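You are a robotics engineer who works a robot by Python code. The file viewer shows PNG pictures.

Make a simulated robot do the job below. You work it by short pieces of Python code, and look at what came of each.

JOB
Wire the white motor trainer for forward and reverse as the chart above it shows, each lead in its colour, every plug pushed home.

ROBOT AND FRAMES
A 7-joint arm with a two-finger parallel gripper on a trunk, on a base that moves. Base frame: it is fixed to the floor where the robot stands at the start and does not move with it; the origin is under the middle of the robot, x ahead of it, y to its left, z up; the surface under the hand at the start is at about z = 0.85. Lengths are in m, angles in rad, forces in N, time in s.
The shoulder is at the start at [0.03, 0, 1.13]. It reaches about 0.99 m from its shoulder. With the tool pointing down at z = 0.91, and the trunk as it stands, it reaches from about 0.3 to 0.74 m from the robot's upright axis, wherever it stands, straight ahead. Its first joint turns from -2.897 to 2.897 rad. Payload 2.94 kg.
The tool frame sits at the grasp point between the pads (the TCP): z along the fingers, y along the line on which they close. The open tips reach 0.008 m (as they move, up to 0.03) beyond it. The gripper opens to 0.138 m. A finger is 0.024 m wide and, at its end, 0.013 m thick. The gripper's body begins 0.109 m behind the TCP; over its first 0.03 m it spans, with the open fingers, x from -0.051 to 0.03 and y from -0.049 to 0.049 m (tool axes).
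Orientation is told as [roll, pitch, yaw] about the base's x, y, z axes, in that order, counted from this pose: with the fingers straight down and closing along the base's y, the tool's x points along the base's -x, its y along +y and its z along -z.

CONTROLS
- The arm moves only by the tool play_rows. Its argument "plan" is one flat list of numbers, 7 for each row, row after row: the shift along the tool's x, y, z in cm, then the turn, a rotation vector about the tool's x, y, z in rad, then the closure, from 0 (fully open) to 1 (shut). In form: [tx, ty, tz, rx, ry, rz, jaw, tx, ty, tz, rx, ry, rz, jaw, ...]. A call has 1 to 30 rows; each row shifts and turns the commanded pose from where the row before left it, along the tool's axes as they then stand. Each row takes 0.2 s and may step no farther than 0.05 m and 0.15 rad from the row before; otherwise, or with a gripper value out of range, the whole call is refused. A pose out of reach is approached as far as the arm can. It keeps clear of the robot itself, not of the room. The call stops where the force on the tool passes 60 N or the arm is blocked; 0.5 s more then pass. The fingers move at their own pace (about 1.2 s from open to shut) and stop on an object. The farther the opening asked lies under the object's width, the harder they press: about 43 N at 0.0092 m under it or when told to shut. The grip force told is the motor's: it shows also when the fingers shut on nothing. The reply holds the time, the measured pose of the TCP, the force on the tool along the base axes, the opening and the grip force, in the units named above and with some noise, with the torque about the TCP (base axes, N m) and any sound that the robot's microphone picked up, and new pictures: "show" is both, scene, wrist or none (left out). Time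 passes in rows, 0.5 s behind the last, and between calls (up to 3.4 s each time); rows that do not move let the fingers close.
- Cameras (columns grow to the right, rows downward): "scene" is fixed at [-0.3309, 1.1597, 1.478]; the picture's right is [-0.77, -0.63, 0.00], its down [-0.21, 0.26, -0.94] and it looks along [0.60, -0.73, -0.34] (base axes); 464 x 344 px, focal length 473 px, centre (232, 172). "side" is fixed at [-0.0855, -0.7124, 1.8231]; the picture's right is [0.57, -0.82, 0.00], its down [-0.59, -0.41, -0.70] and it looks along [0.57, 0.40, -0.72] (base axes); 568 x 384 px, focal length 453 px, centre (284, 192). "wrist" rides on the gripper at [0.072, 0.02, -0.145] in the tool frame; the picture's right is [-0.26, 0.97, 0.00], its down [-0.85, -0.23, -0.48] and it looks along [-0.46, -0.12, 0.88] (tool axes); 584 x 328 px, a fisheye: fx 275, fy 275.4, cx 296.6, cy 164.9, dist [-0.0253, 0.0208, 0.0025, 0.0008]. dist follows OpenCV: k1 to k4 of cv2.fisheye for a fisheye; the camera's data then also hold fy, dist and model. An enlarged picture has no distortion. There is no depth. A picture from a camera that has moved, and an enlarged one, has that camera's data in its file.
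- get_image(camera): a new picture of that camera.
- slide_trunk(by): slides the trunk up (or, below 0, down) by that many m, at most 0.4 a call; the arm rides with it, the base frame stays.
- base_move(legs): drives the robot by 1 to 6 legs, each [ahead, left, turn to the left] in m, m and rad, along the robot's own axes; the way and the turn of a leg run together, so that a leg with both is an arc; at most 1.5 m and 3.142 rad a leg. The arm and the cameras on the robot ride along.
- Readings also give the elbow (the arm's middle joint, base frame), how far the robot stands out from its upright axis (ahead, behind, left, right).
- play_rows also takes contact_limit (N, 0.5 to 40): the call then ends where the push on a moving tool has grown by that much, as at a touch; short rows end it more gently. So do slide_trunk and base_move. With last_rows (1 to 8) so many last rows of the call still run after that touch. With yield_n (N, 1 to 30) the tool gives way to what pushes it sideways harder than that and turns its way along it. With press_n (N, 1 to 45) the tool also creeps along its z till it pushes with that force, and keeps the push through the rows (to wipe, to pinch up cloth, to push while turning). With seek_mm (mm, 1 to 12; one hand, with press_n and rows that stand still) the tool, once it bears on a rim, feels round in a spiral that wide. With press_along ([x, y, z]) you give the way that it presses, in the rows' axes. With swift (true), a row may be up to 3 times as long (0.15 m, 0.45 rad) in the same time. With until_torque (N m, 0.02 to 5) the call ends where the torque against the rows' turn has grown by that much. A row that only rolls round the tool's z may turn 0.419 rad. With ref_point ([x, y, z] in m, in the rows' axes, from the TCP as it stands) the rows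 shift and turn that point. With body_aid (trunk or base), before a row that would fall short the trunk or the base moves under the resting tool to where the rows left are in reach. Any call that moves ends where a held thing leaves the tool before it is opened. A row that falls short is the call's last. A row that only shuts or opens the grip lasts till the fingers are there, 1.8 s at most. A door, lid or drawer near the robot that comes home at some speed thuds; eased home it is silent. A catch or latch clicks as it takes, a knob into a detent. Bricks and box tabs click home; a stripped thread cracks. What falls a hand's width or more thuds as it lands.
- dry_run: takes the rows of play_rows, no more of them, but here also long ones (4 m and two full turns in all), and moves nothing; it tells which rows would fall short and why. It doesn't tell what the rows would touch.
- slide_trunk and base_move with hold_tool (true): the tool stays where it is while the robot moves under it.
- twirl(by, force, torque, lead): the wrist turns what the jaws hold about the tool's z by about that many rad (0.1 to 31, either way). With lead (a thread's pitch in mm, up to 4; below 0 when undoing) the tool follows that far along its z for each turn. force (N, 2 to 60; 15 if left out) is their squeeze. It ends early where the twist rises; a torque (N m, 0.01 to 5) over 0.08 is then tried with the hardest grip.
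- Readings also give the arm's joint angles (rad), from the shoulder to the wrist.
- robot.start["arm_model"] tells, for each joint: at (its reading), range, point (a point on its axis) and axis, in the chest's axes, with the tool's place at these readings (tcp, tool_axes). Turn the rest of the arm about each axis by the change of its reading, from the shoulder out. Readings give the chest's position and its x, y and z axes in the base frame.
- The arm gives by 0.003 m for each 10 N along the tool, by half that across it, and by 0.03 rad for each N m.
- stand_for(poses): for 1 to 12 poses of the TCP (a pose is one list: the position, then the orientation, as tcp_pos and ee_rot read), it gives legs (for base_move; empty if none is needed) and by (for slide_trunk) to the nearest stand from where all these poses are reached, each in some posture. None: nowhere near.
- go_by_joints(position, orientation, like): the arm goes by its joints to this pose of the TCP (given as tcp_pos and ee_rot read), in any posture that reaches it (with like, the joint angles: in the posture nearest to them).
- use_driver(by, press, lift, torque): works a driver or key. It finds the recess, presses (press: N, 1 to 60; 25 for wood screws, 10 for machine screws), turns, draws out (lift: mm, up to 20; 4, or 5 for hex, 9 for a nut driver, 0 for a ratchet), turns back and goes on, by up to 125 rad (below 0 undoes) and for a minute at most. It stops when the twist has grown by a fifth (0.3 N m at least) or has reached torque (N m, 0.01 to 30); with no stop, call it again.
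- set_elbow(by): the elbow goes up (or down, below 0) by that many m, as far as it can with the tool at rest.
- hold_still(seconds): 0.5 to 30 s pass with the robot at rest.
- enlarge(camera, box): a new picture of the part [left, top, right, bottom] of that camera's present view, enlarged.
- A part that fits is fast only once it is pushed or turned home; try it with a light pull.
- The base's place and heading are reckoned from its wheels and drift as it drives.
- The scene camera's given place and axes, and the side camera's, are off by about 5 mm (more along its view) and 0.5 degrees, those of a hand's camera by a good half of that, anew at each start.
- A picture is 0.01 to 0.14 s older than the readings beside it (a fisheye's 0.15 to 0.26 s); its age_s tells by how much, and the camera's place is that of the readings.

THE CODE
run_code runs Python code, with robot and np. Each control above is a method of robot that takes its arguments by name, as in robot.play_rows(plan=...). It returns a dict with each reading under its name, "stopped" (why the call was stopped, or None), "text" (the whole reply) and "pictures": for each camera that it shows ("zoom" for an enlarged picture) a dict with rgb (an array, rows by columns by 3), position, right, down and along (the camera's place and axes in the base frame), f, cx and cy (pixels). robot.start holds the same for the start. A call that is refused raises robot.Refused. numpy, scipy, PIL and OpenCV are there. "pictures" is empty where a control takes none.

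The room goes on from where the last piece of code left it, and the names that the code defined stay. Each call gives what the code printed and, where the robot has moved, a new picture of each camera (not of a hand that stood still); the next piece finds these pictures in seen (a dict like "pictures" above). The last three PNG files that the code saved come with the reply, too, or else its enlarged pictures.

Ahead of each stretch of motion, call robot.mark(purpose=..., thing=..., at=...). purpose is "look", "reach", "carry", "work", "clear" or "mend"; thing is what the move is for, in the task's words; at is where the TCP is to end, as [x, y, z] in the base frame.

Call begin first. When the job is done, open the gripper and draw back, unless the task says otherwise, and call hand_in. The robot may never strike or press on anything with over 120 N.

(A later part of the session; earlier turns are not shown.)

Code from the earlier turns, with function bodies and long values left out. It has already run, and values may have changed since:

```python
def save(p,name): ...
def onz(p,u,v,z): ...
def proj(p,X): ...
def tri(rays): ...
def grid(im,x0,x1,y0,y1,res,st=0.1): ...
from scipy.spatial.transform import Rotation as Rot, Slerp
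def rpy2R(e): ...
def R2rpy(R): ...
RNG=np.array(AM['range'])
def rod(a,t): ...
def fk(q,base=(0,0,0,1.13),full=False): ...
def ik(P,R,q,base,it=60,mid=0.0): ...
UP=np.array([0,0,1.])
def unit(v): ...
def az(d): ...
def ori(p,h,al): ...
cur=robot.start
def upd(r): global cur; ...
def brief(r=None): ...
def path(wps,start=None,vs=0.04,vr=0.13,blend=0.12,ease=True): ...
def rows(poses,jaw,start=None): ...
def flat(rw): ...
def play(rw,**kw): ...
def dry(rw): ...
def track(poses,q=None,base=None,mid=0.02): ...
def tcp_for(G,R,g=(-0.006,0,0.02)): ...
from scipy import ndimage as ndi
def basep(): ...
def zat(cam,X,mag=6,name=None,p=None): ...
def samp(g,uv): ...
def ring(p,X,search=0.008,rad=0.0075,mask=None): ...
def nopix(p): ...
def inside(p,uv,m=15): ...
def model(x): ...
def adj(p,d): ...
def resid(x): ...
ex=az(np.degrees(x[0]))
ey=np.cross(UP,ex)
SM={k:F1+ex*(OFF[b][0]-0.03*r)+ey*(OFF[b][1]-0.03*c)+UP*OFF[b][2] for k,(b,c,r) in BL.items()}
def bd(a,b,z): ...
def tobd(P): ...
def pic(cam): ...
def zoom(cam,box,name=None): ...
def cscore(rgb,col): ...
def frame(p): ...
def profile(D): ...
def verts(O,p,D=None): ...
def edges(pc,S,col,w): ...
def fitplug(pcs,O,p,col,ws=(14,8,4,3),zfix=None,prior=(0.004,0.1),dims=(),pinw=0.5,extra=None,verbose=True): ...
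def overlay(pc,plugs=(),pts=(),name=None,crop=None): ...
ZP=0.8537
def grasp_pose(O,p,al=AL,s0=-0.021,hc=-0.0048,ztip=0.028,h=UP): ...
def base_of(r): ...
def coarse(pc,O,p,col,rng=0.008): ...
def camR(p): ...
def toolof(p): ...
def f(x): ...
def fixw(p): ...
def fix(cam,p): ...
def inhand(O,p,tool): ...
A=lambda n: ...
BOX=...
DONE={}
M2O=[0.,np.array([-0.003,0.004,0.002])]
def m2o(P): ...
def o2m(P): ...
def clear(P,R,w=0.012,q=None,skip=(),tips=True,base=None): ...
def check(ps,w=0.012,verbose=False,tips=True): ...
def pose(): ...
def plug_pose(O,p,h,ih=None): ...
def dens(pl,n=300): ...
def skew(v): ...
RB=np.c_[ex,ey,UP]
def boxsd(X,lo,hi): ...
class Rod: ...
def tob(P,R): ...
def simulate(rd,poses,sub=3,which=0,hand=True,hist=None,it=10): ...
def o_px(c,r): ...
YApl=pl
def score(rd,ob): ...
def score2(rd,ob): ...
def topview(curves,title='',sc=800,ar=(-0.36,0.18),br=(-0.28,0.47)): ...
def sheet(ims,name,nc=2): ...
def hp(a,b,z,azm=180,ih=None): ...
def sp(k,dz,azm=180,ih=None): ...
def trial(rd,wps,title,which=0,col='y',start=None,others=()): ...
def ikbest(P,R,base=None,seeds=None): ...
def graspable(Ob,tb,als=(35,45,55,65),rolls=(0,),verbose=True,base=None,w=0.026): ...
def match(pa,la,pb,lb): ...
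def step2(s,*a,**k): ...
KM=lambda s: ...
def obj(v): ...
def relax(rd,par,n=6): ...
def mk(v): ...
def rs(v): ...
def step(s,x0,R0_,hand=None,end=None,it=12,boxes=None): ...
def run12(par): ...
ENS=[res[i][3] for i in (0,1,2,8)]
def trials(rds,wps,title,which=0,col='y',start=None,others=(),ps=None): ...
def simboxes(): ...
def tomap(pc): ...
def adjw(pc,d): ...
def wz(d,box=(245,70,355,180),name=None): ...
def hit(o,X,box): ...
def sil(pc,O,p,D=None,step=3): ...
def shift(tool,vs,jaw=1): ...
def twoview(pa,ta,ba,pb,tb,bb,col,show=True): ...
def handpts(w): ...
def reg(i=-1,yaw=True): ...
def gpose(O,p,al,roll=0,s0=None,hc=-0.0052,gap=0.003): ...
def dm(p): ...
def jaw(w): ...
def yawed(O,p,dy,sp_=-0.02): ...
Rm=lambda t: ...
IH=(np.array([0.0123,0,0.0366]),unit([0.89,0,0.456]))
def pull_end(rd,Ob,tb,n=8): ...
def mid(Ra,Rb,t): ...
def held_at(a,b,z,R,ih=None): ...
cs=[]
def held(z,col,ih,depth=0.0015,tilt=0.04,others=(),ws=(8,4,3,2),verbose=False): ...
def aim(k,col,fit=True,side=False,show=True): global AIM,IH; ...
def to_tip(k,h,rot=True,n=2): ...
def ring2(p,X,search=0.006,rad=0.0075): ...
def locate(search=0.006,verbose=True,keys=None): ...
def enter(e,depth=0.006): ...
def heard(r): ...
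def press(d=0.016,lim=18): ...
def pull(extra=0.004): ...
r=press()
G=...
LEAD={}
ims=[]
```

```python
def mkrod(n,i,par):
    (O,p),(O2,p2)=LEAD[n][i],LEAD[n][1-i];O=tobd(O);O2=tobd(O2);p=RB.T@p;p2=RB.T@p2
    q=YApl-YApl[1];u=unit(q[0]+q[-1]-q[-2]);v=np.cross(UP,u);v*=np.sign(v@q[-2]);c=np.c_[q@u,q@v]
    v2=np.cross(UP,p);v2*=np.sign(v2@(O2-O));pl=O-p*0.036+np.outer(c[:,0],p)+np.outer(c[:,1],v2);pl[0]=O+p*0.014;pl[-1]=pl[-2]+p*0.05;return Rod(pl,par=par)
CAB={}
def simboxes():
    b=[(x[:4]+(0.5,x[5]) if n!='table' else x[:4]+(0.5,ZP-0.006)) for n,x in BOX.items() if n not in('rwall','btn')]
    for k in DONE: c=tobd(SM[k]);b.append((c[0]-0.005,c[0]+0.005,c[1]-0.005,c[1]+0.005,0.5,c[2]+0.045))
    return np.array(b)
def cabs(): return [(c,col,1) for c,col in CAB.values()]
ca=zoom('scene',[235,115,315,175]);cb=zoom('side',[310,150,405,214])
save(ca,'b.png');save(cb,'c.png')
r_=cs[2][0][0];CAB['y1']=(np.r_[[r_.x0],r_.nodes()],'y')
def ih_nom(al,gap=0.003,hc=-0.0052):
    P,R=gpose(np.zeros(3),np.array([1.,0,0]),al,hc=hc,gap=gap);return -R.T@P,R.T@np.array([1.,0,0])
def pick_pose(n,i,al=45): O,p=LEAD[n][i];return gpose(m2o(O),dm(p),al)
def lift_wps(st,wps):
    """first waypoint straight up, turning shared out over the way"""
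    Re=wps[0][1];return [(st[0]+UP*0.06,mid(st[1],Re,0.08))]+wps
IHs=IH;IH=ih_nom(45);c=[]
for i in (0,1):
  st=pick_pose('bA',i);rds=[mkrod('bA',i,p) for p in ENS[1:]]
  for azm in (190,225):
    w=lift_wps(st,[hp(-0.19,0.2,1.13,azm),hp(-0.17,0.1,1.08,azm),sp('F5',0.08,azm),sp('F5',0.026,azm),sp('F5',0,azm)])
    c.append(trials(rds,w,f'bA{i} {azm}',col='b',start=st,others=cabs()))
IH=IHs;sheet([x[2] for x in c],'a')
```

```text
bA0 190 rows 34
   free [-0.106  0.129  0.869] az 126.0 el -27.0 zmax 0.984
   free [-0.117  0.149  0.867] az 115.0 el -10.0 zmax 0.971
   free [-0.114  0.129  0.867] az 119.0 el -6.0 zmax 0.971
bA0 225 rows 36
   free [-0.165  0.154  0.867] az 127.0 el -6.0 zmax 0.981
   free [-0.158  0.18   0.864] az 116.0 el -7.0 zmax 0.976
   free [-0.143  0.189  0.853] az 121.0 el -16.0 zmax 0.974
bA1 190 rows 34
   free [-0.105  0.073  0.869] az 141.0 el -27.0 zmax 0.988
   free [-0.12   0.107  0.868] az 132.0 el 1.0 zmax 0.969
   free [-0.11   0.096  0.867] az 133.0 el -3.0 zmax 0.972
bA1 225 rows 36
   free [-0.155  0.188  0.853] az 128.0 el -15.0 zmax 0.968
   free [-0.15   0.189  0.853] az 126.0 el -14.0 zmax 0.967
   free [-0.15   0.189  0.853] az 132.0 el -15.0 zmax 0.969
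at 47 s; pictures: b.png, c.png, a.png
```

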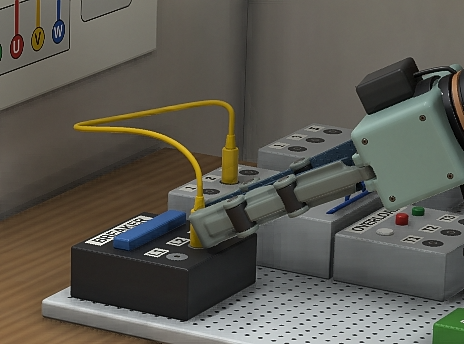

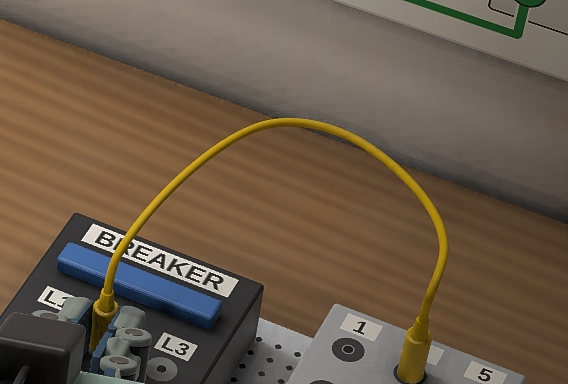

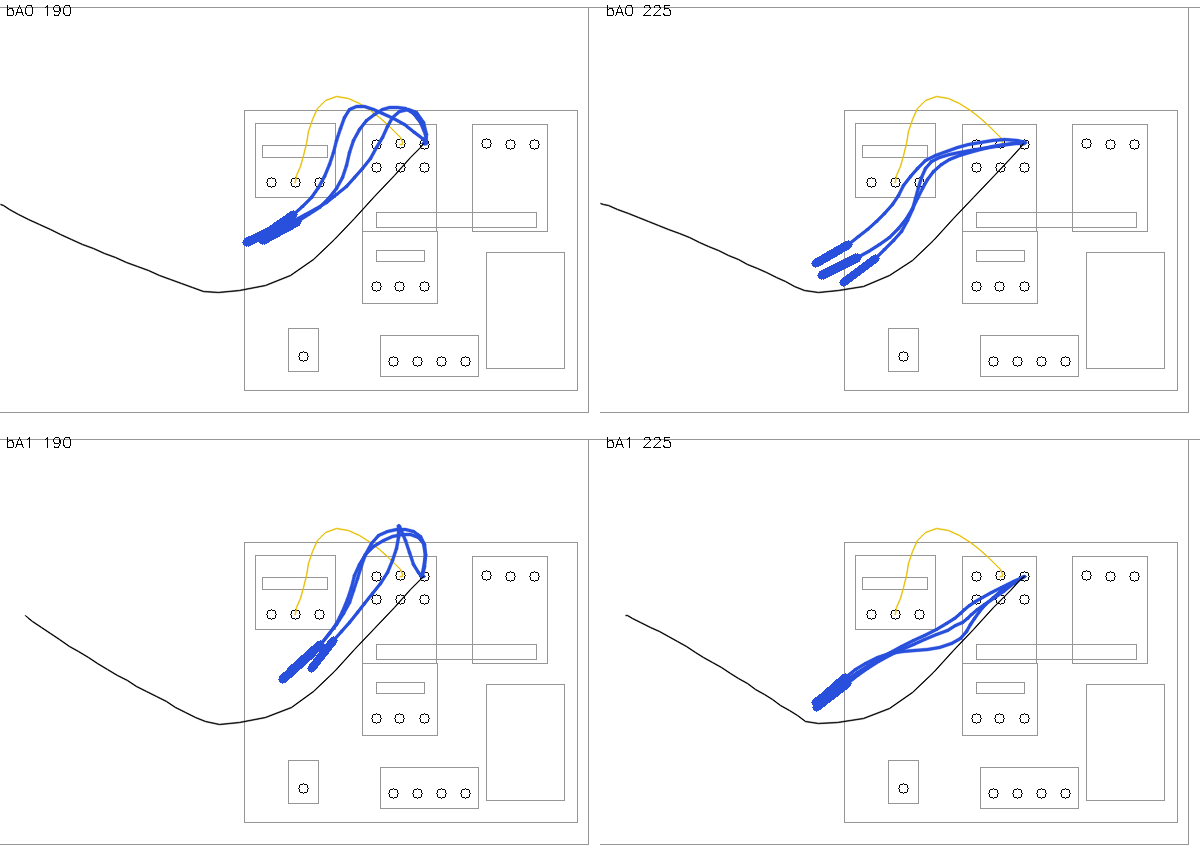

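```python
def iksol(P,R,base=None,qref=None,show=False):
    base=base or basep();w=P-R[:,2]*0.272;a=-(np.arctan2(w[1]-base[1],w[0]-base[0])-base[2]);out=[]
    qref=np.array(cur['joint angles']) if qref is None else qref
    for s5 in(-2.2,-1,0,1,2.2):
        for s7 in(-2,0,2):
            q,e=ik(P,R,[a+qref[2]*0.5,0.8,qref[2]*0.7,1.5,s5,0.8,s7],base,it=25)
            if e<3e-4 and not any(np.abs(q-o[1])[4:].max()<0.6 for o in out):
                m=np.minimum(q-RNG[:,0],RNG[:,1]-q)[[4,6]].min();out.append((np.abs(q-qref)[[2,4,5,6]]@[1,1,1,0.5]+5*max(0,0.35-m),q))
    out.sort(key=lambda x:x[0])
    if show:
        for c,q in out: print('   ',round(c,2),q.round(2))
    return out[0][1] if out else None
def route(st,pts,Re,qs,qe,u0=0.08,u1=0.85,ref=None,base=None,n=14):
    """waypoints: the point ref (tool axes) runs through pts, the hand turns as its joints would between u0 and u1 of the way"""
    base=base or basep();ref=np.zeros(3) if ref is None else ref;pl=np.array([st[0]+st[1]@ref]+list(pts));s=np.r_[0,np.cumsum(np.linalg.norm(np.diff(pl,axis=0),axis=1))];s/=s[-1]
    ea=Rot.from_matrix(st[1]@fk(qs,base)[1].T).as_rotvec();eb=Rot.from_matrix(Re@fk(qe,base)[1].T).as_rotvec();out=[]
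    for u in np.unique(np.r_[np.linspace(0,1,n+1)[1:],s[1:]].round(6)):
        t=np.clip((u-u0)/(u1-u0),0,1);R=Rot.from_rotvec(ea*(1-t)+eb*t).as_matrix()@fk(qs+(qe-qs)*t,base)[1]
        out.append((np.array([np.interp(u,s,pl[:,k]) for k in range(3)])-R@ref,R))
    return out
def B(a,b,z): return m2o(bd(a,b,z))
reg(-3,yaw=False);M2O[0]=0.003;reg(-3,yaw=False)
Pg,Rg=pick_pose('bA',0);qs=np.array(cur['joint angles']);qe=iksol(Pg,Rg,show=True)
IHs=IH;IH=ih_nom(45);Pe,Re=sp('F5',0.026,222);qi=iksol(Pe,Re,qref=qe,show=True);IH=IHs
st=pose();Ppre=Pg+UP*0.035-Rg[:,2]*0.01
w=route(st,[st[0]-st[1][:,2]*0.045+UP*0.005,B(-0.15,0.2,1.0),Ppre+UP*0.04-Rg[:,2]*0.03,Ppre],Rg,qs,qe,0.1,0.9)
ps=path(w,blend=0.06);check(ps,0.024,verbose=True);dry(rows(ps,jaw(0.026))[:30])
```

```text
M2O 0.0055 [-0.0003  0.0025 -0.0001]
M2O 0.003 [-0.0005  0.0023 -0.0001]
    2.83 [-0.52  0.72 -0.23  2.05  2.44  0.51  0.52]
    5.26 [-0.06  0.74  0.32  2.05  2.86  0.36 -0.14]
    5.75 [-1.03  0.96 -0.86  2.05 -0.85 -0.84 -2.1 ]
    7.42 [-0.22  0.71  0.13  2.05 -0.48 -0.4  -3.  ]
    7.76 [ 0.19  0.83  0.62  2.05  0.16 -0.35  2.4 ]
    10.25 [ 0.25  0.86  0.69  2.05 -2.86  0.36 -0.9 ]
    3.57 [ 0.35  1.03 -0.65  1.21  1.41  1.36 -2.03]
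    3.81 [ 0.82  0.94  0.22  1.21  0.73  1.   -1.82]
    5.0 [ 1.17  1.15  0.95  1.21 -0.08  0.87 -1.38]
    9.86 [ 1.05  1.04  0.66  1.21 -2.86 -0.89  1.56]
rows 26 ik 0.0 q_end [-0.3   0.59  0.03  2.09  2.47  0.36  0.39] max dq 0.15 min clear 0 (0.0076, 'plugL2', (-0.012, -0.012, 0.03)) end (0.0407, 'table', (-0.012, -0.012, 0.03))
[-0.28  0.82 -0.78  2.3   2.46  1.23 -2.59] (0.0076, 'plugL2', (-0.012, -0.012, 0.03))
[-0.28  0.75 -0.79  2.36  2.42  1.21 -2.54] (0.025, 'plugL2', (-0.012, -0.012, 0.03))
[-0.29  0.69 -0.79  2.39  2.38  1.18 -2.46] (0.0371, 'plugL2', (-0.012, -0.025, 0.03))
[-0.3   0.63 -0.77  2.41  2.36  1.13 -2.34] (0.0426, 'plugL2', (-0.012, -0.025, 0.03))
[-0.31  0.57 -0.75  2.43  2.35  1.07 -2.22] (0.0495, 'plugL2', (-0.012, -0.025, 0.03))
[-0.32  0.52 -0.72  2.45  2.33  1.01 -2.09] (0.0596, 'plugL2', (-0.012, -0.025, 0.03))
[-0.33  0.47 -0.7   2.46  2.32  0.96 -1.96] (0.0722, 'plugL2', (-0.012, -0.025, 0.03))
[-0.34  0.42 -0.67  2.47  2.3   0.9  -1.83] (0.0834, 'brk', (-0.012, -0.025, 0.03))
[-0.35  0.37 -0.64  2.48  2.3   0.84 -1.7 ] (0.091, 'brk', (-0.012, -0.025, 0.03))
[-0.35  0.34 -0.6   2.48  2.3   0.8  -1.56] (0.0987, 'brk', (-0.012, -0.025, 0.03))
[-0.36  0.33 -0.56  2.47  2.3   0.75 -1.42] (0.1067, 'brk', (-0.012, -0.025, 0.03))
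[-0.37  0.32 -0.52  2.46  2.31  0.72 -1.28] (0.1077, 'table', (0.012, -0.025, 0.03))
[-0.37  0.32 -0.48  2.44  2.32  0.68 -1.13] (0.1072, 'table', (0.012, -0.025, 0.03))
[-0.37  0.32 -0.44  2.43  2.33  0.64 -0.99] (0.1058, 'table', (-0.012, -0.025, 0.03))
[-0.37  0.32 -0.39  2.41  2.33  0.61 -0.85] (0.1035, 'table', (-0.012, -0.025, 0.03))
[-0.37  0.32 -0.35  2.39  2.34  0.57 -0.7 ] (0.1015, 'table', (-0.012, -0.025, 0.03))
[-0.36  0.33 -0.3   2.36  2.34  0.54 -0.55] (0.1001, 'table', (-0.012, -0.025, 0.03))
[-0.35  0.33 -0.25  2.34  2.34  0.5  -0.41] (0.099, 'table', (-0.012, -0.025, 0.03))
[-0.34  0.34 -0.2   2.31  2.34  0.46 -0.26] (0.0983, 'table', (-0.012, -0.025, 0.03))
[-0.33  0.35 -0.15  2.28  2.33  0.43 -0.11] (0.0981, 'table', (-0.012, -0.025, 0.03))
[-0.31  0.37 -0.09  2.25  2.33  0.39  0.04] (0.0981, 'table', (-0.012, -0.025, 0.03))
[-0.29  0.38 -0.03  2.22  2.33  0.35  0.18] (0.0985, 'table', (-0.012, -0.025, 0.03))
[-0.27  0.41  0.03  2.18  2.33  0.32  0.31] (0.0954, 'table', (-0.012, -0.025, 0.03))
[-0.26  0.46  0.06  2.15  2.37  0.31  0.38] (0.0823, 'table', (-0.012, -0.025, 0.03))
[-0.26  0.54  0.06  2.11  2.42  0.33  0.42] (0.0592, 'table', (-0.012, -0.025, 0.03))
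[-0.3   0.59  0.03  2.09  2.47  0.36  0.39] (0.0407, 'table', (-0.012, -0.012, 0.03))
every row is in reach
at 47 s; pictures: scene, wrist, side
```

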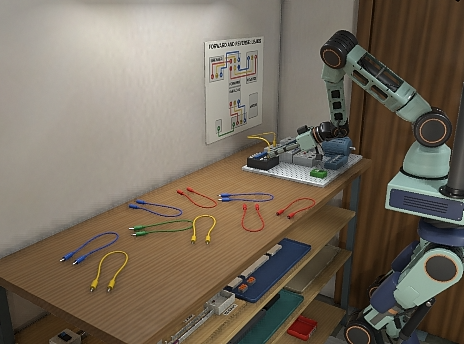

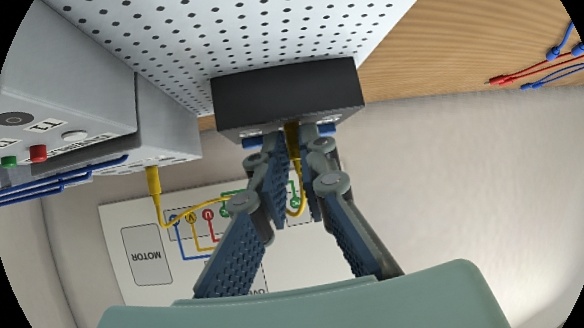

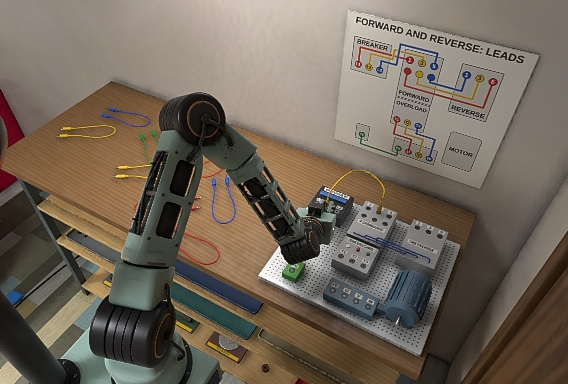

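```python
def release(w=0.022,thing='plug'):
    robot.mark(purpose='clear',thing=thing,at=list(map(float,pose()[0]-pose()[1][:,2]*0.04)))
    play([[0,0,0,0,0,0,jaw(w)]])
def reach(ps_fn,w,thing,at,w0=None):
    ps=ps_fn();robot.mark(purpose='reach',thing=thing,at=list(map(float,at)))
    j=np.full(len(ps),jaw(w))
    if w0: j[:3]=jaw(w0)
    play(rows(ps,j));brief()
release(0.022,'yellow lead, second plug')
reach(lambda:path(w,blend=0.06),0.026,'blue lead, first plug',Pg,0.022)
def look_plug(O,p,col,w=0.026,others=True,zfix=None,show=True,rng=0.009):
    """plug's pose from the wrist camera alone, in the frame of that picture"""
    z=tomap(zoom('wrist',(245,100,355,210)));z['occ']=(*z['tool'],w)
    O1=coarse(z,O,p,col,rng);O1,p1=fitplug([z],O1,p,col,ws=(8,4,3,2),prior=(0.01,0.15),extra=lambda O2,p2:[(p2[2]-p[2])/0.03]*4)
    print('seen-map mm',((O1-O)@RB*1e3).round(1),'az',np.degrees(np.arctan2(p1@ey,p1@ex)).round(1),'el',np.degrees(np.arcsin(p1[2])).round(1),'fk-cam tool mm',((o2m(pose()[0])-z['tool'][0])@RB*1e3).round(1))
    if show: overlay(z,[(O1,p1)],name='a')
    return z,O1,p1
z,O1,p1=look_plug(*LEAD['bA'][0],'b')
zoom('scene',[235,115,315,175],'b');
```

```text
t 54.5 tcp [0.5827 0.0114 0.9191] rot [ 0.014  0.791 -2.351] F [0.0, 0.3, -1.2] w 0.0258 gf 0.1 
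 q [-0.314, 0.59, 0.017, 2.098, 2.508, 0.375, 0.349] stop None
plug [0.6162 0.0405 0.8531] [0.7126 0.7016 0.0027] n [135] med 0.23 {}
seen-map mm [ 1.4  2.8 -0.6] az 39.1 el 0.2 fk-cam tool mm [ 0.9 -1.3 -1.1]
at 54 s; pictures: scene, wrist, side, a.png, b.png
```

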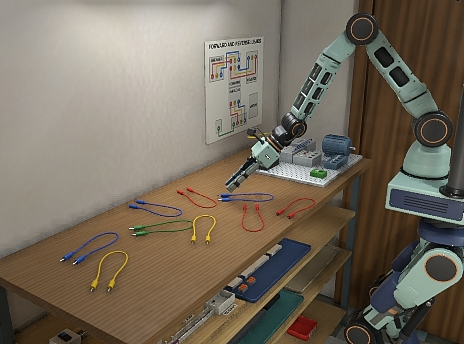

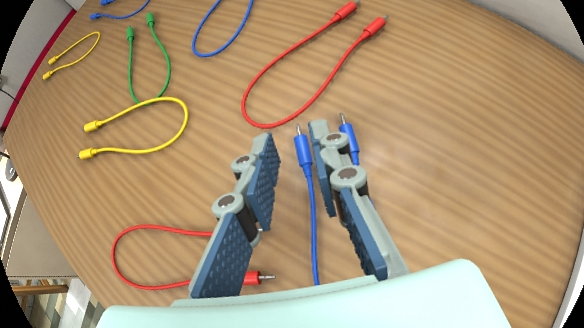

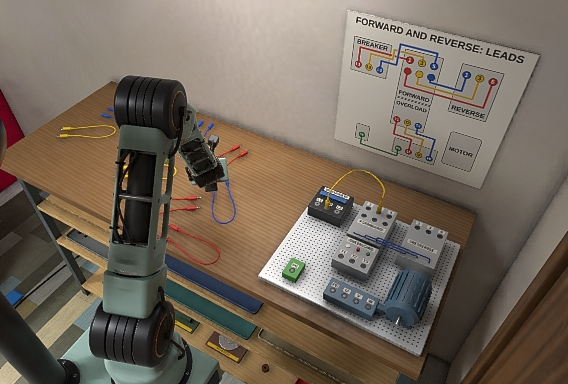

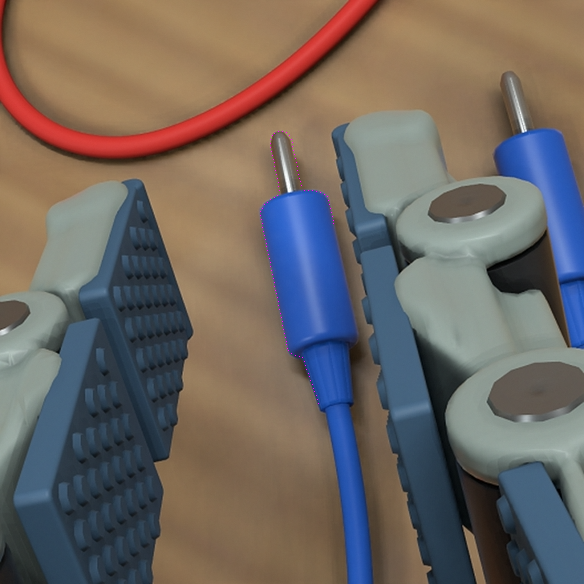

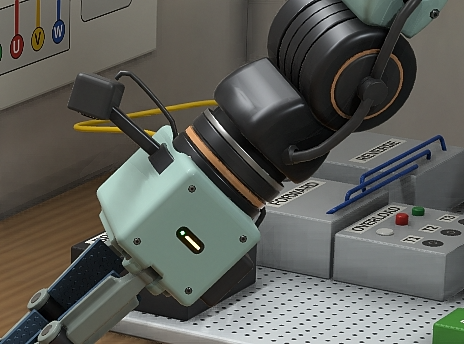

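```python
def descend(z,O,p,al,w=0.026,dy=0,bias=0.001,flat_=True,roll=0,hc=-0.0052):
    st=z['tool'];O=O-unit(O-z['position'])*bias;p=unit(p*[1,1,0]) if flat_ else p
    O_,p_=yawed(O,p,dy);Pg,Rg=gpose(O_,p_,al,roll,hc=hc);dz=st[0][2]-Pg[2]
    r=play(rows([(st[0]+(Pg-st[0])*[0.6,0.6,0.45],mid(st[1],Rg,0.7)),(Pg+UP*dz*0.2,Rg)],jaw(w),st))
    r=play(rows([(Pg+UP*dz*0.1,Rg),(Pg,Rg)],jaw(w),(Pg+UP*dz*0.2,Rg)),contact_limit=4);brief()
def descend(z,O,p,al,w=0.026,dy=0,bias=0.001,flat_=True,roll=0,hc=-0.0052,stop=0.002):
    st=z['tool'];O=O-unit(O-z['position'])*bias;p=unit(p*[1,1,0]) if flat_ else p
    O_,p_=yawed(O,p,dy);Pg,Rg=gpose(O_,p_,al,roll,hc=hc);Pg=Pg+UP*stop;dz=st[0][2]-Pg[2]
    r=play(rows([(st[0]+(Pg-st[0])*[0.5,0.5,0.35],mid(st[1],Rg,0.6)),(st[0]+(Pg-st[0])*[0.95,0.95,0.8],Rg),(Pg,Rg)],jaw(w),st));brief()
def remaining(z,O,p,al,dy=0,bias=0.001,flat_=True,roll=0,hc=-0.0052):
    O=O-unit(O-z['position'])*bias;p=unit(p*[1,1,0]) if flat_ else p;O_,p_=yawed(O,p,dy);Pg,Rg=gpose(O_,p_,al,roll,hc=hc)
    dv=(Pg-z['tool'][0])@RB;print('remaining mm',(dv*1e3).round(1),'rot',Rot.from_matrix(Rg@z['tool'][1].T).as_rotvec().round(3));return dv
def grip(z,dv,col,al,w=0.026):
    global IH
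    play(np.r_[shift(z['tool'],[dv],jaw(w)),[[0,0,0,0,0,0,1]]]);brief()
    z2=tomap(zoom('wrist',(245,90,355,200)));O,p=held(z2,col,ih_nom(al),depth=0.001,tilt=0.02,verbose=True);IH=inhand(O,p,z2['tool']);print('IH',IH,'nominal',ih_nom(al));overlay(z2,[(O,p)],name='a')
descend(z,O1,p1,45);z,O1,p1=look_plug(O1,p1,'b');dv=remaining(z,O1,p1,45)
```

```text
t 55.5 tcp [0.5904 0.0181 0.8791] rot [ 0.     0.783 -2.363] F [0.5, 0.4, -0.5] w 0.0258 gf 0.0 
 q [-0.339, 0.703, -0.01, 2.039, 2.539, 0.426, 0.325] stop None
plug [0.6158 0.0415 0.8534] [0.7137 0.7004 0.0015] n [233] med 0.15 {}
seen-map mm [-0.3  1.   0.3] az 39.0 el 0.1 fk-cam tool mm [ 1.  -0.   0.1]
remaining mm [-0.5  1.4 -3.1] rot [ 0.002  0.001 -0.   ]
at 55 s; pictures: scene, wrist, side, a.png
```

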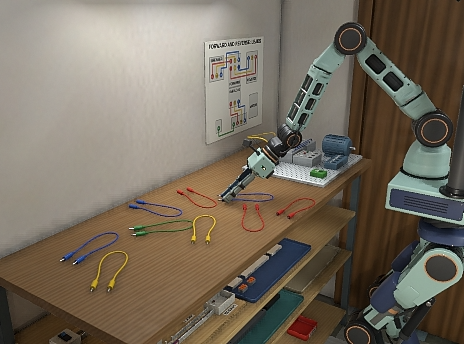

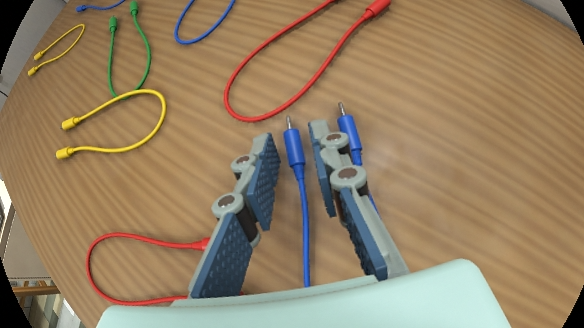

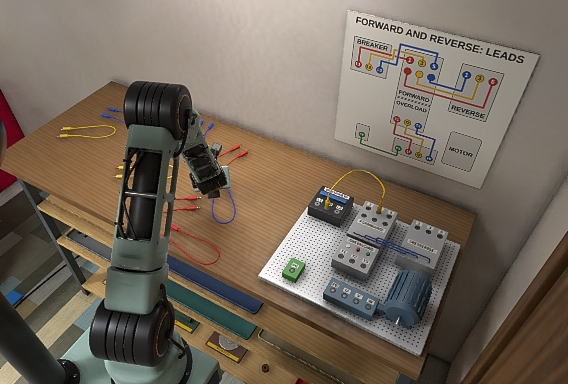

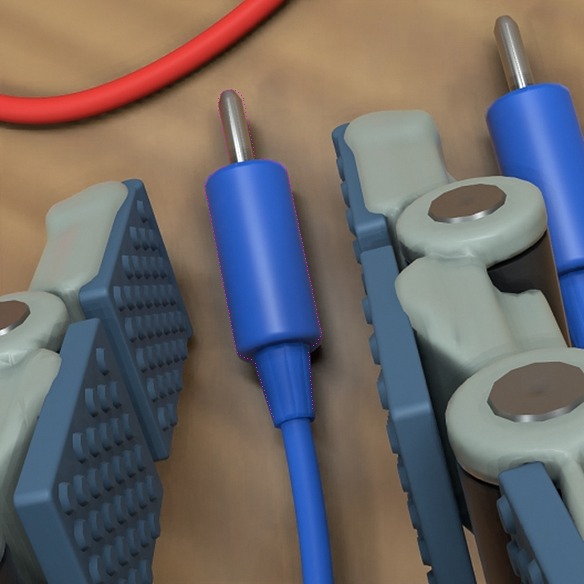

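```python
grip(z,dv,'b',45)
def carry_plan(k,azm,via,h=0.026,u0=0.08,u1=0.6,qe=None,show=False,lift=0.06,h2=0.075):
    st=pose();qs=np.array(cur['joint angles']);Pe,Re=sp(k,h,azm);qe=iksol(Pe,Re,show=show) if qe is None else qe
    O=st[0]+st[1]@IH[0];S=Pe+Re@IH[0]
    w=route(st,[O+UP*lift]+[B(*v) for v in via]+[S+UP*(h2-h),S],Re,qs,qe,u0,u1,ref=IH[0],n=16)
    return path(w,blend=0.05)
rds=[mkrod('bA',0,p) for p in ENS[1:]];c=[]
for azm,via in ((222,[(-0.2,0.2,1.13),(-0.18,0.07,1.08)]),(215,[(-0.19,0.16,1.14),(-0.16,0.05,1.08)]),(222,[(-0.19,0.2,1.08),(-0.15,0.05,1.06)]),(230,[(-0.2,0.14,1.14),(-0.17,0.04,1.08)])):
    ps=carry_plan('F5',azm,via);check(ps[2:]);c.append(trials(rds,None,str(azm)+str(via),col='b',others=cabs(),ps=ps+[sp('F5',0,azm)]))
sheet([x[2] for x in c],'b')
```

```text
t 56.4 tcp [0.5918 0.0188 0.8789] rot [ 0.     0.785 -2.361] F [-1.3, 1.8, 2.3] w 0.0116 gf 42.6 
 q [-0.344, 0.709, -0.014, 2.039, 2.546, 0.433, 0.321] stop None
plug [0.6133 0.0409 0.855 ] [ 0.7098  0.7044 -0.0048] n [139] med 0.28 {}
IH (array([ 0.005 , -0.0005,  0.04  ]), array([ 0.7035, -0.0048,  0.7107])) nominal (array([0.0058, 0.    , 0.0399]), array([0.7071, 0.    , 0.7071]))
rows 34 ik 0.0 q_end [ 0.35  1.03 -0.64  1.21  1.4   1.35 -2.03] max dq 0.15 min clear 33 (0.0112, 'plugF3', (-0.012, 0.019, 0.03)) end (0.0112, 'plugF3', (-0.012, 0.019, 0.03))
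222[(-0.2, 0.2, 1.13), (-0.18, 0.07, 1.08)] rows 37
   free [-0.12   0.149  0.869] az 127.0 el -24.0 zmax 0.982
   free [-0.128  0.146  0.868] az 122.0 el -1.0 zmax 0.975
   free [-0.129  0.151  0.867] az 119.0 el -5.0 zmax 0.974
rows 33 ik 0.0 q_end [ 0.34  0.94 -0.58  1.35  1.4   1.21 -2.01] max dq 0.15 min clear 32 (0.0101, 'plugF3', (-0.012, 0.019, 0.03)) end (0.0101, 'plugF3', (-0.012, 0.019, 0.03))
215[(-0.19, 0.16, 1.14), (-0.16, 0.05, 1.08)] rows 36
   free [-0.105  0.074  0.869] az 145.0 el -24.0 zmax 0.984
   free [-0.119  0.11   0.867] az 134.0 el -11.0 zmax 0.973
   free [-0.114  0.12   0.868] az 126.0 el -19.0 zmax 0.975
rows 33 ik 0.0 q_end [ 0.34  1.04 -0.67  1.21  1.42  1.37 -2.03] max dq 0.15 min clear 32 (0.0112, 'plugF3', (-0.012, 0.019, 0.03)) end (0.0112, 'plugF3', (-0.012, 0.019, 0.03))
222[(-0.19, 0.2, 1.08), (-0.15, 0.05, 1.06)] rows 36
   free [-0.096  0.171  0.863] az 121.0 el -34.0 zmax 0.982
   free [-0.098  0.172  0.861] az 110.0 el -29.0 zmax 0.973
   free [-0.097  0.172  0.862] az 109.0 el -27.0 zmax 0.975
rows 35 ik 0.0 q_end [ 0.41  1.11 -0.64  1.02  1.37  1.47 -2.03] max dq 0.16 min clear 34 (0.013, 'plugF3', (-0.012, 0.019, 0.03)) end (0.013, 'plugF3', (-0.012, 0.019, 0.03))
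230[(-0.2, 0.14, 1.14), (-0.17, 0.04, 1.08)] rows 38
   free [-0.11   0.066  0.869] az 144.0 el -27.0 zmax 0.989
   free [-0.125  0.104  0.867] az 141.0 el -12.0 zmax 0.974
   free [-0.128  0.1    0.867] az 141.0 el -3.0 zmax 0.974
at 56 s; pictures: scene, wrist, side, a.png, b.png
```

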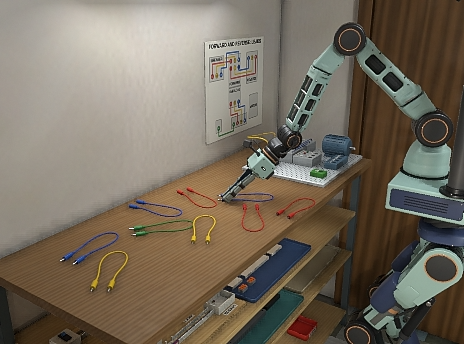

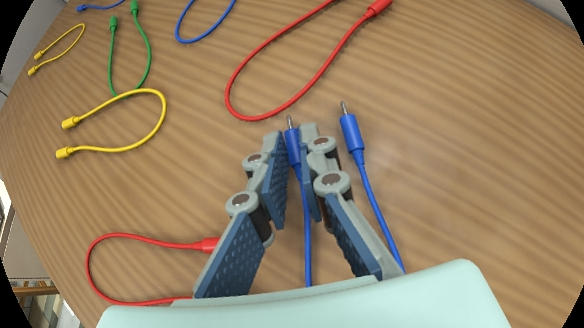

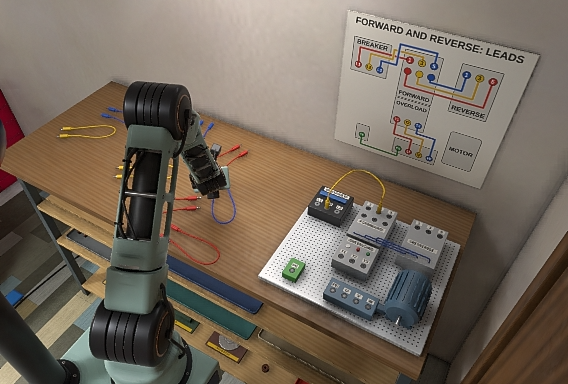

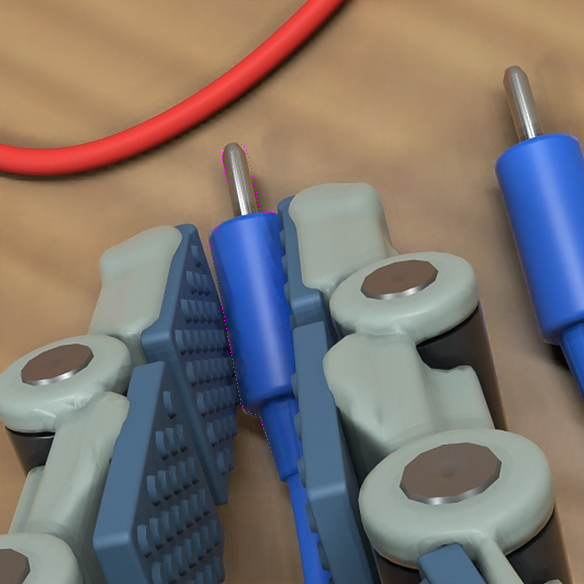

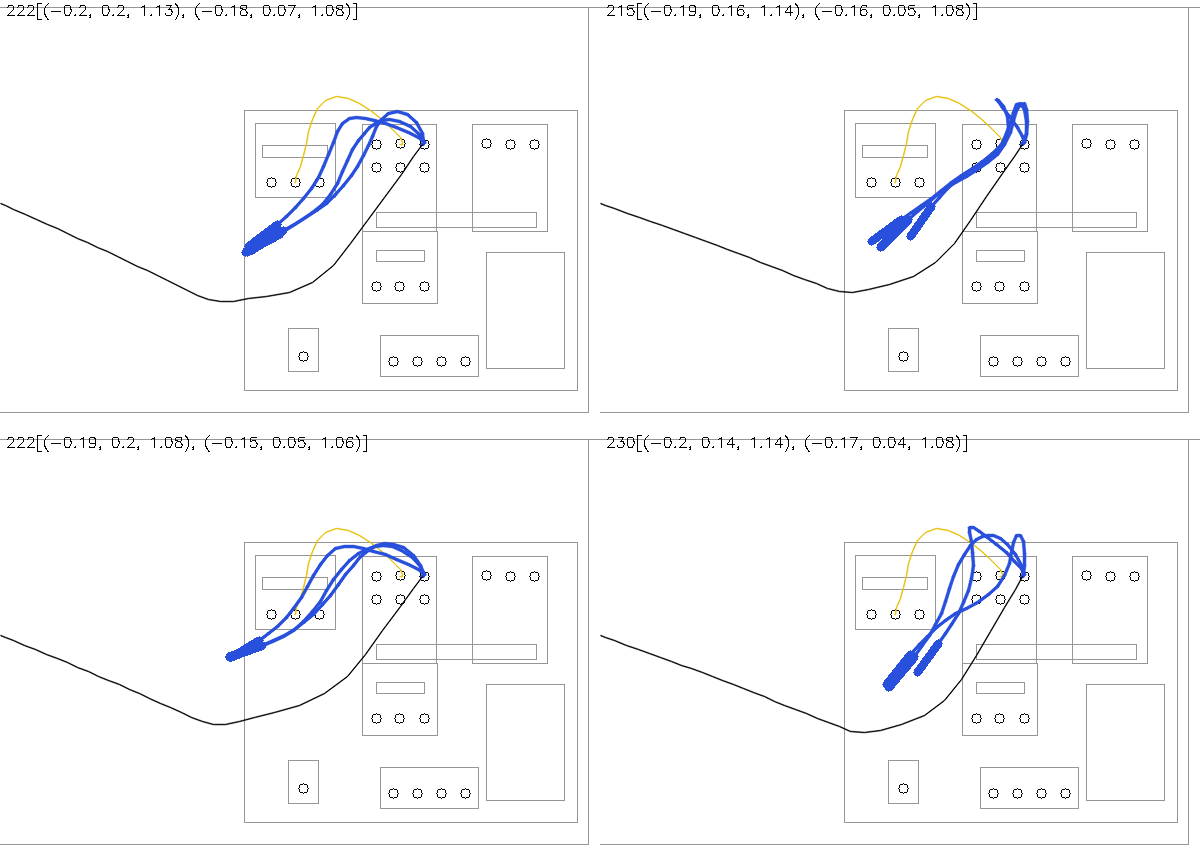

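```python
def gscore(Ob,tb,als=(45,52,60),dys=(0,),base=None,verbose=False):
    O=m2o(bd(*Ob));p=dm(RB@tb);best=(-1,None,None);base=base or basep();sh=np.array([base[0]+0.03*np.cos(base[2]),base[1]+0.03*np.sin(base[2]),base[3]])
    for al in als:
        for dy in dys:
            O_,p_=yawed(O,p,dy);P,R=gpose(O_,p_,al);c=clear(P,R,0.023,skip=('board','table'));c2=clear(P,R,0.023);wd=np.linalg.norm(P-R[:,2]*0.272-sh)
            s=min(c[0],0.015)+min(0,c2[0]+0.002)*2-0.0004*(al-45)-0.0001*abs(dy)-max(0,wd-0.695)
            if verbose: print('   ',al,dy,round(s,4),c,c2[:2],round(wd,3))
            if s>best[0]: best=(s,al,dy)
    return best
def evalpath(ps,rds,start=None,sub=1):
    st=start or pose();out=[]
    for rd in rds:
        r2=rd.copy();r2.dt=0.2/sub;simulate(r2,[st]+ps+[ps[-1]]*4,sub=sub,it=9);out.append((gscore(*r2.free())[0],r2))
    return out
qe=iksol(*sp('F5',0.026,222));res=[]
for via in ([(-0.25,0.2,1.13),(-0.22,0.06,1.05)],[(-0.25,0.17,1.13),(-0.24,0.08,1.02)],[(-0.24,0.22,1.10),(-0.22,0.04,1.02)],[(-0.22,0.2,1.13),(-0.2,0.0,1.02)],[(-0.23,0.16,1.13),(-0.2,-0.03,1.02)],[(-0.2,0.2,1.1),(-0.18,-0.04,1.02)]):
  for u1 in (0.45,0.7):
    ps=carry_plan('F5',222,via,u1=u1,qe=qe);o=evalpath(ps+[sp('F5',0,222)],rds);res.append((via,u1,ps,o))
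    print(via,u1,len(ps),[round(s,4) for s,_ in o],[(r.free()[0][:2].round(2).tolist(),int(np.degrees(np.arctan2(*r.free()[1][1::-1])))) for _,r in o])
```

```text
[(-0.25, 0.2, 1.13), (-0.22, 0.06, 1.05)] 0.45 40 [0.015, 0.0072, 0.009] [([-0.15, 0.14], 125), ([-0.15, 0.12], 138), ([-0.15, 0.12], 137)]
[(-0.25, 0.2, 1.13), (-0.22, 0.06, 1.05)] 0.7 35 [0.0124, 0.0064, 0.0089] [([-0.14, 0.14], 126), ([-0.14, 0.13], 131), ([-0.14, 0.13], 130)]
[(-0.25, 0.17, 1.13), (-0.24, 0.08, 1.02)] 0.45 40 [0.0027, 0.0034, 0.0082] [([-0.12, 0.12], 126), ([-0.14, 0.12], 132), ([-0.14, 0.11], 139)]
[(-0.25, 0.17, 1.13), (-0.24, 0.08, 1.02)] 0.7 35 [0.0094, np.float64(0.0019), 0.0045] [([-0.13, 0.12], 123), ([-0.13, 0.12], 132), ([-0.13, 0.12], 131)]
[(-0.24, 0.22, 1.1), (-0.22, 0.04, 1.02)] 0.45 40 [0.0141, 0.0037, -0.0009] [([-0.12, 0.17], 120), ([-0.11, 0.18], 106), ([-0.12, 0.15], 114)]
[(-0.24, 0.22, 1.1), (-0.22, 0.04, 1.02)] 0.7 35 [0.0097, 0.0041, 0.0032] [([-0.12, 0.16], 122), ([-0.12, 0.17], 108), ([-0.12, 0.16], 114)]
[(-0.22, 0.2, 1.13), (-0.2, 0.0, 1.02)] 0.45 40 [0.0024, 0.0047, 0.0043] [([-0.12, 0.13], 119), ([-0.14, 0.13], 131), ([-0.13, 0.12], 131)]
[(-0.22, 0.2, 1.13), (-0.2, 0.0, 1.02)] 0.7 35 [0.0068, 0.0017, 0.0016] [([-0.12, 0.13], 120), ([-0.13, 0.13], 126), ([-0.13, 0.13], 126)]
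[(-0.23, 0.16, 1.13), (-0.2, -0.03, 1.02)] 0.45 40 [0.009, 0.0029, np.float64(0.0032)] [([-0.13, 0.14], 119), ([-0.13, 0.12], 131), ([-0.13, 0.12], 132)]
[(-0.23, 0.16, 1.13), (-0.2, -0.03, 1.02)] 0.7 35 [0.0018, 0.0018, 0.0015] [([-0.12, 0.12], 126), ([-0.13, 0.12], 131), ([-0.13, 0.13], 127)]
[(-0.2, 0.2, 1.1), (-0.18, -0.04, 1.02)] 0.45 40 [-0.0209, -0.0119, -0.0047] [([-0.09, 0.16], 112), ([-0.1, 0.17], 101), ([-0.11, 0.15], 112)]
[(-0.2, 0.2, 1.1), (-0.18, -0.04, 1.02)] 0.7 34 [0.0079, 0.0019, -0.0114] [([-0.12, 0.16], 119), ([-0.11, 0.17], 106), ([-0.11, 0.15], 112)]
at 56 s; pictures: none, as the robot has not moved
```

```python
res=[];c=[]
for azm,via in ((222,[(-0.24,0.2,1.13),(-0.2,0.08,1.10),(-0.04,-0.04,1.04)]),(222,[(-0.25,0.16,1.14),(-0.22,0.07,1.11),(-0.04,-0.04,1.05)]),(235,[(-0.24,0.2,1.13),(-0.2,0.08,1.10),(-0.04,-0.04,1.04)]),(222,[(-0.25,0.2,1.13),(-0.21,0.05,1.08),(-0.06,-0.05,1.02)]),(222,[(-0.22,0.22,1.12),(-0.17,0.07,1.11),(-0.02,-0.05,1.05)]),(240,[(-0.25,0.16,1.14),(-0.22,0.07,1.11),(-0.04,-0.04,1.05)])):
    ps=carry_plan('F5',azm,via,u1=0.5,h2=0.06);o=evalpath(ps+[sp('F5',0,azm)],rds);res.append((via,azm,ps,o))
    print(azm,via,len(ps),[round(float(s),4) for s,_ in o],[(r.free()[0][:2].round(2).tolist(),int(np.degrees(np.arctan2(*r.free()[1][1::-1])))) for _,r in o])
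    c.append(topview(cabs()+[(r.nodes(),'b',2) for _,r in o],str(len(c))))
sheet(c,'a')
```

```text
222 [(-0.24, 0.2, 1.13), (-0.2, 0.08, 1.1), (-0.04, -0.04, 1.04)] 39 [0.0079, 0.0026, 0.0082] [([-0.13, 0.11], 135), ([-0.13, 0.13], 131), ([-0.14, 0.12], 133)]
222 [(-0.25, 0.16, 1.14), (-0.22, 0.07, 1.11), (-0.04, -0.04, 1.05)] 40 [0.015, 0.0107, 0.0097] [([-0.14, 0.08], 142), ([-0.14, 0.09], 143), ([-0.14, 0.08], 153)]
235 [(-0.24, 0.2, 1.13), (-0.2, 0.08, 1.1), (-0.04, -0.04, 1.04)] 41 [0.0038, 0.0022, 0.0067] [([-0.12, 0.13], 124), ([-0.13, 0.13], 126), ([-0.13, 0.12], 127)]
222 [(-0.25, 0.2, 1.13), (-0.21, 0.05, 1.08), (-0.06, -0.05, 1.02)] 39 [0.015, 0.0122, 0.015] [([-0.15, 0.13], 131), ([-0.16, 0.12], 139), ([-0.16, 0.12], 138)]
222 [(-0.22, 0.22, 1.12), (-0.17, 0.07, 1.11), (-0.02, -0.05, 1.05)] 39 [-0.0335, -0.014, -0.0176] [([-0.1, 0.1], 125), ([-0.1, 0.11], 124), ([-0.11, 0.1], 132)]
240 [(-0.25, 0.16, 1.14), (-0.22, 0.07, 1.11), (-0.04, -0.04, 1.05)] 41 [0.009, 0.0066, 0.0104] [([-0.14, 0.1], 143), ([-0.14, 0.1], 143), ([-0.14, 0.09], 146)]
at 56 s; pictures: a.png
```

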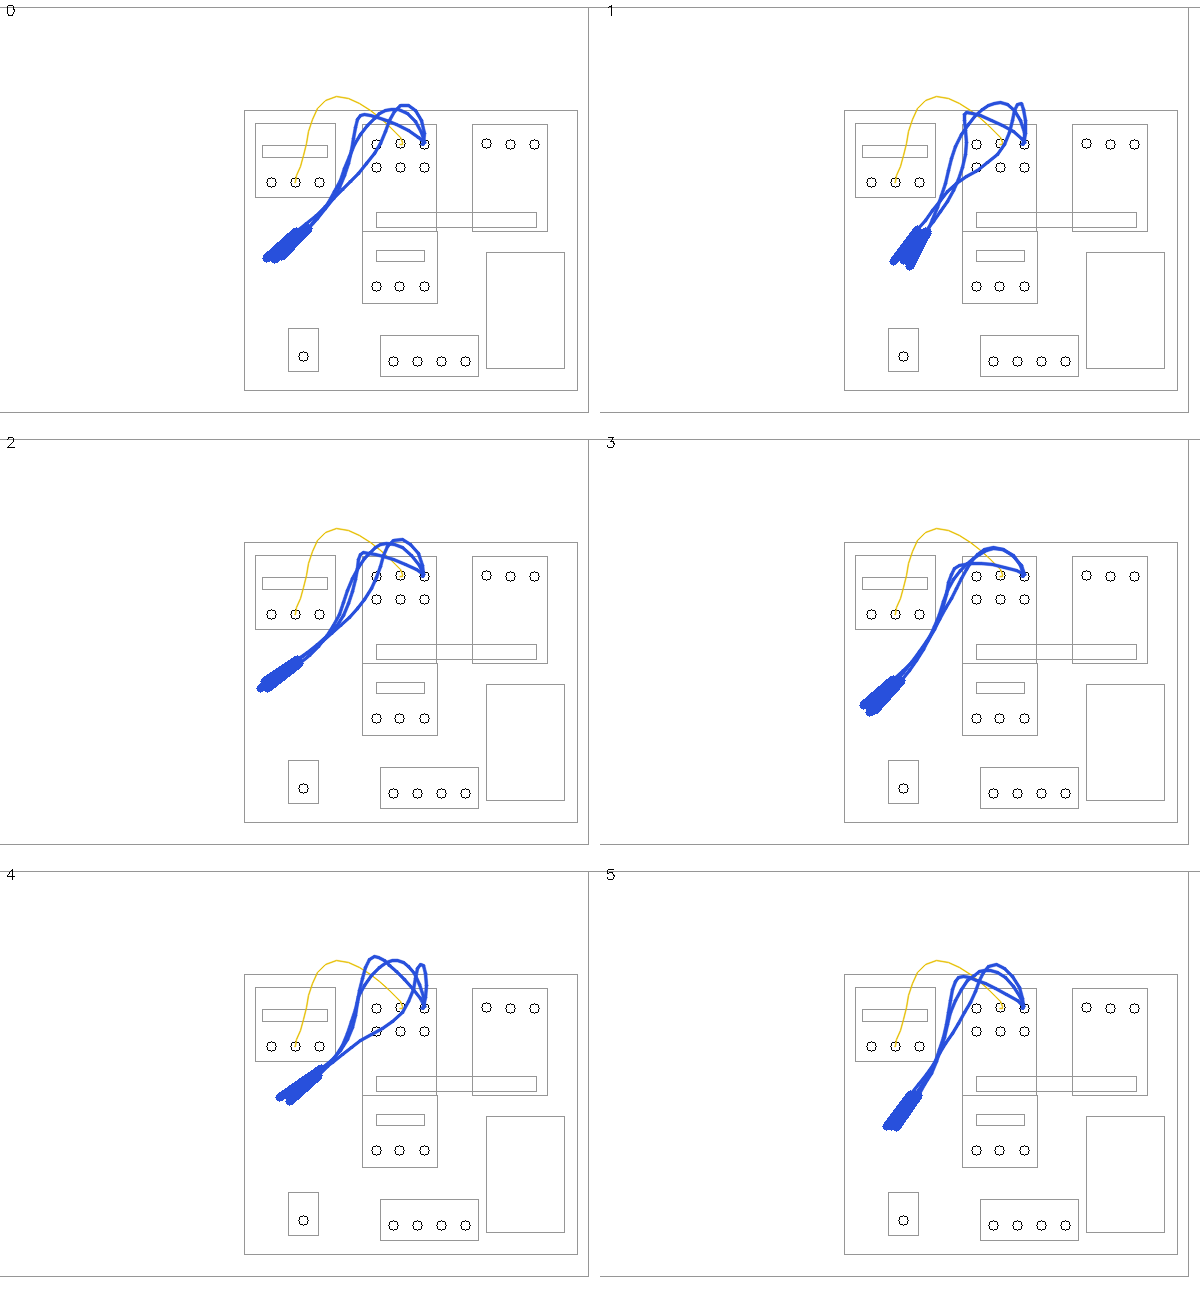

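```python
via,azm,ps,o=res[3];check(ps[2:]);RDb=[r for _,r in o]
zz=[tobd(o2m(P+R@IH[0])) for P,R in ps];n1=int(np.argmin([abs(z[1]-0.13) for z in zz]));print(n1,zz[n1])
rw=rows(ps,1);r=dry(rw[:30])
if 'every row' in r['text']:
    robot.mark(purpose='carry',thing='blue lead, first plug to FORWARD 5',at=list(map(float,ps[-1][0])))
    play(rw[:n1+1]);brief();X=bd(-0.18,0.12,0.98);ca=zat('scene',X,mag=3.5,name='a');cb=zat('side',X,mag=3,name='b')
```

```text
rows 37 ik 0.0137 q_end [ 0.3   1.06 -0.74  1.21  1.48  1.41 -2.03] max dq 0.18 min clear 36 (0.0112, 'plugF3', (-0.012, 0.019, 0.03)) end (0.0112, 'plugF3', (-0.012, 0.019, 0.03))
28 [-0.228   0.1175  1.1025]
would fall short: row 15 (row 15: joint 4 at its end (1 is at the shoulder); short by 0.008 m and 0.07 rad; another posture of the arm reaches the last pose; with body_aid the robot looks for a place from which the rows are in reach)
at 56 s; pictures: scene, wrist, side
```

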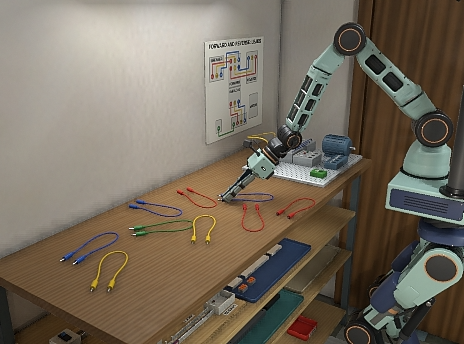

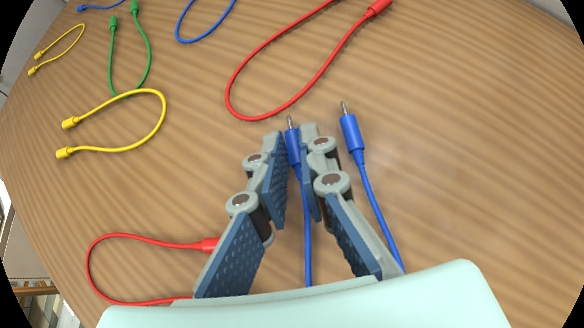

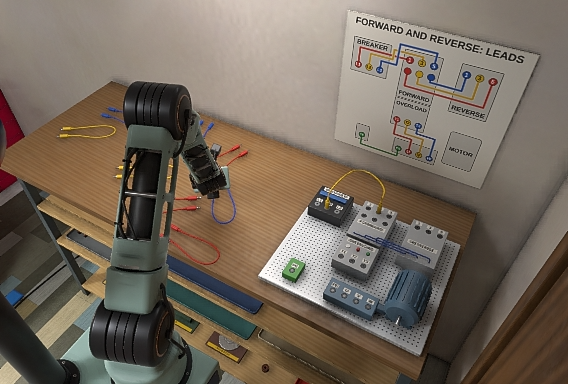

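```python
def shoulder(base=None): base=base or basep();return np.array([base[0]+0.03*np.cos(base[2]),base[1]+0.03*np.sin(base[2]),base[3]])
def unfold(ps,ref=None,dmin=0.31,base=None):
    sh=shoulder(base);ref=np.zeros(3) if ref is None else ref;rv=[]
    for P,R in ps:
        c=P+R@ref;w=P-R[:,2]*0.272;ax=unit(np.cross(w-c,w-sh)+1e-9);a=0
        while a<0.7 and np.linalg.norm(c+rod(ax,a)@(w-c)-sh)<dmin: a+=0.01
        rv.append((a,ax))
    a=np.array([x[0] for x in rv])
    if a.max()==0: return ps
    AXs=np.array([x[1] for x in rv]);a2=ndi.gaussian_filter1d(ndi.maximum_filter1d(a,5),2.0);n=len(a);a2*=np.clip(np.minimum(np.arange(n),np.arange(n)[::-1])/3,0,1)
    AXs=ndi.gaussian_filter1d(AXs*(a[:,None]+1e-3),3.0,axis=0);out=[]
    for (P,R),x,ax in zip(ps,a2,AXs):
        Q=rod(unit(ax),x);c=P+R@ref;out.append((c+Q@(P-c),Q@R))
    return out
def carry_plan(k,azm,via,h=0.026,u0=0.08,u1=0.6,qe=None,show=False,lift=0.06,h2=0.075,st=None,qs=None,base=None):
    st=st or pose();qs=np.array(cur['joint angles']) if qs is None else qs;Pe,Re=sp(k,h,azm);qe=iksol(Pe,Re,show=show,qref=qs,base=base) if qe is None else qe
    O=st[0]+st[1]@IH[0];S=Pe+Re@IH[0]
    w=route(st,([O+UP*lift] if lift else [])+[B(*v) for v in via]+[S+UP*(h2-h),S],Re,qs,qe,u0,u1,ref=IH[0],n=24,base=base)
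    return path(unfold(w,IH[0],base=base),blend=0.05,start=st)
def okrows(rw): return np.linalg.norm(rw[:,:3],axis=1).max()<=5 and np.linalg.norm(rw[:,3:6],axis=1).max()<=0.15
res=[]
for via,u1 in (([(-0.25,0.2,1.13),(-0.21,0.05,1.08),(-0.06,-0.05,1.02)],0.6),([(-0.25,0.18,1.13),(-0.22,0.05,1.08),(-0.06,-0.05,1.02)],0.7)):
    ps=carry_plan('F5',222,via,u1=u1,h2=0.06);check(ps[2:]);o=evalpath(ps+[sp('F5',0,222)],rds);res.append((via,222,ps,o))
    print(len(ps),okrows(rows(ps,1)),[round(float(s),4) for s,_ in o],[(r.free()[0][:2].round(2).tolist(),int(np.degrees(np.arctan2(*r.free()[1][1::-1])))) for _,r in o]);dry(rows(ps,1)[:30])
```

```text
rows 35 ik 0.0 q_end [ 0.44  0.98 -0.46  1.21  1.27  1.26 -2.  ] max dq 0.13 min clear 34 (0.0112, 'plugF3', (-0.012, 0.019, 0.03)) end (0.0112, 'plugF3', (-0.012, 0.019, 0.03))
37 True [0.009, 0.0097, 0.0122] [([-0.13, 0.13], 125), ([-0.15, 0.13], 132), ([-0.15, 0.13], 132)]
every row is in reach
rows 33 ik 0.0 q_end [ 0.46  0.97 -0.42  1.21  1.23  1.24 -2.  ] max dq 0.16 min clear 32 (0.0112, 'plugF3', (-0.012, 0.019, 0.03)) end (0.0112, 'plugF3', (-0.012, 0.019, 0.03))
35 True [0.0137, 0.0071, 0.0091] [([-0.14, 0.15], 120), ([-0.14, 0.14], 123), ([-0.14, 0.13], 127)]
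every row is in reach
at 56 s; pictures: scene, wrist, side
```

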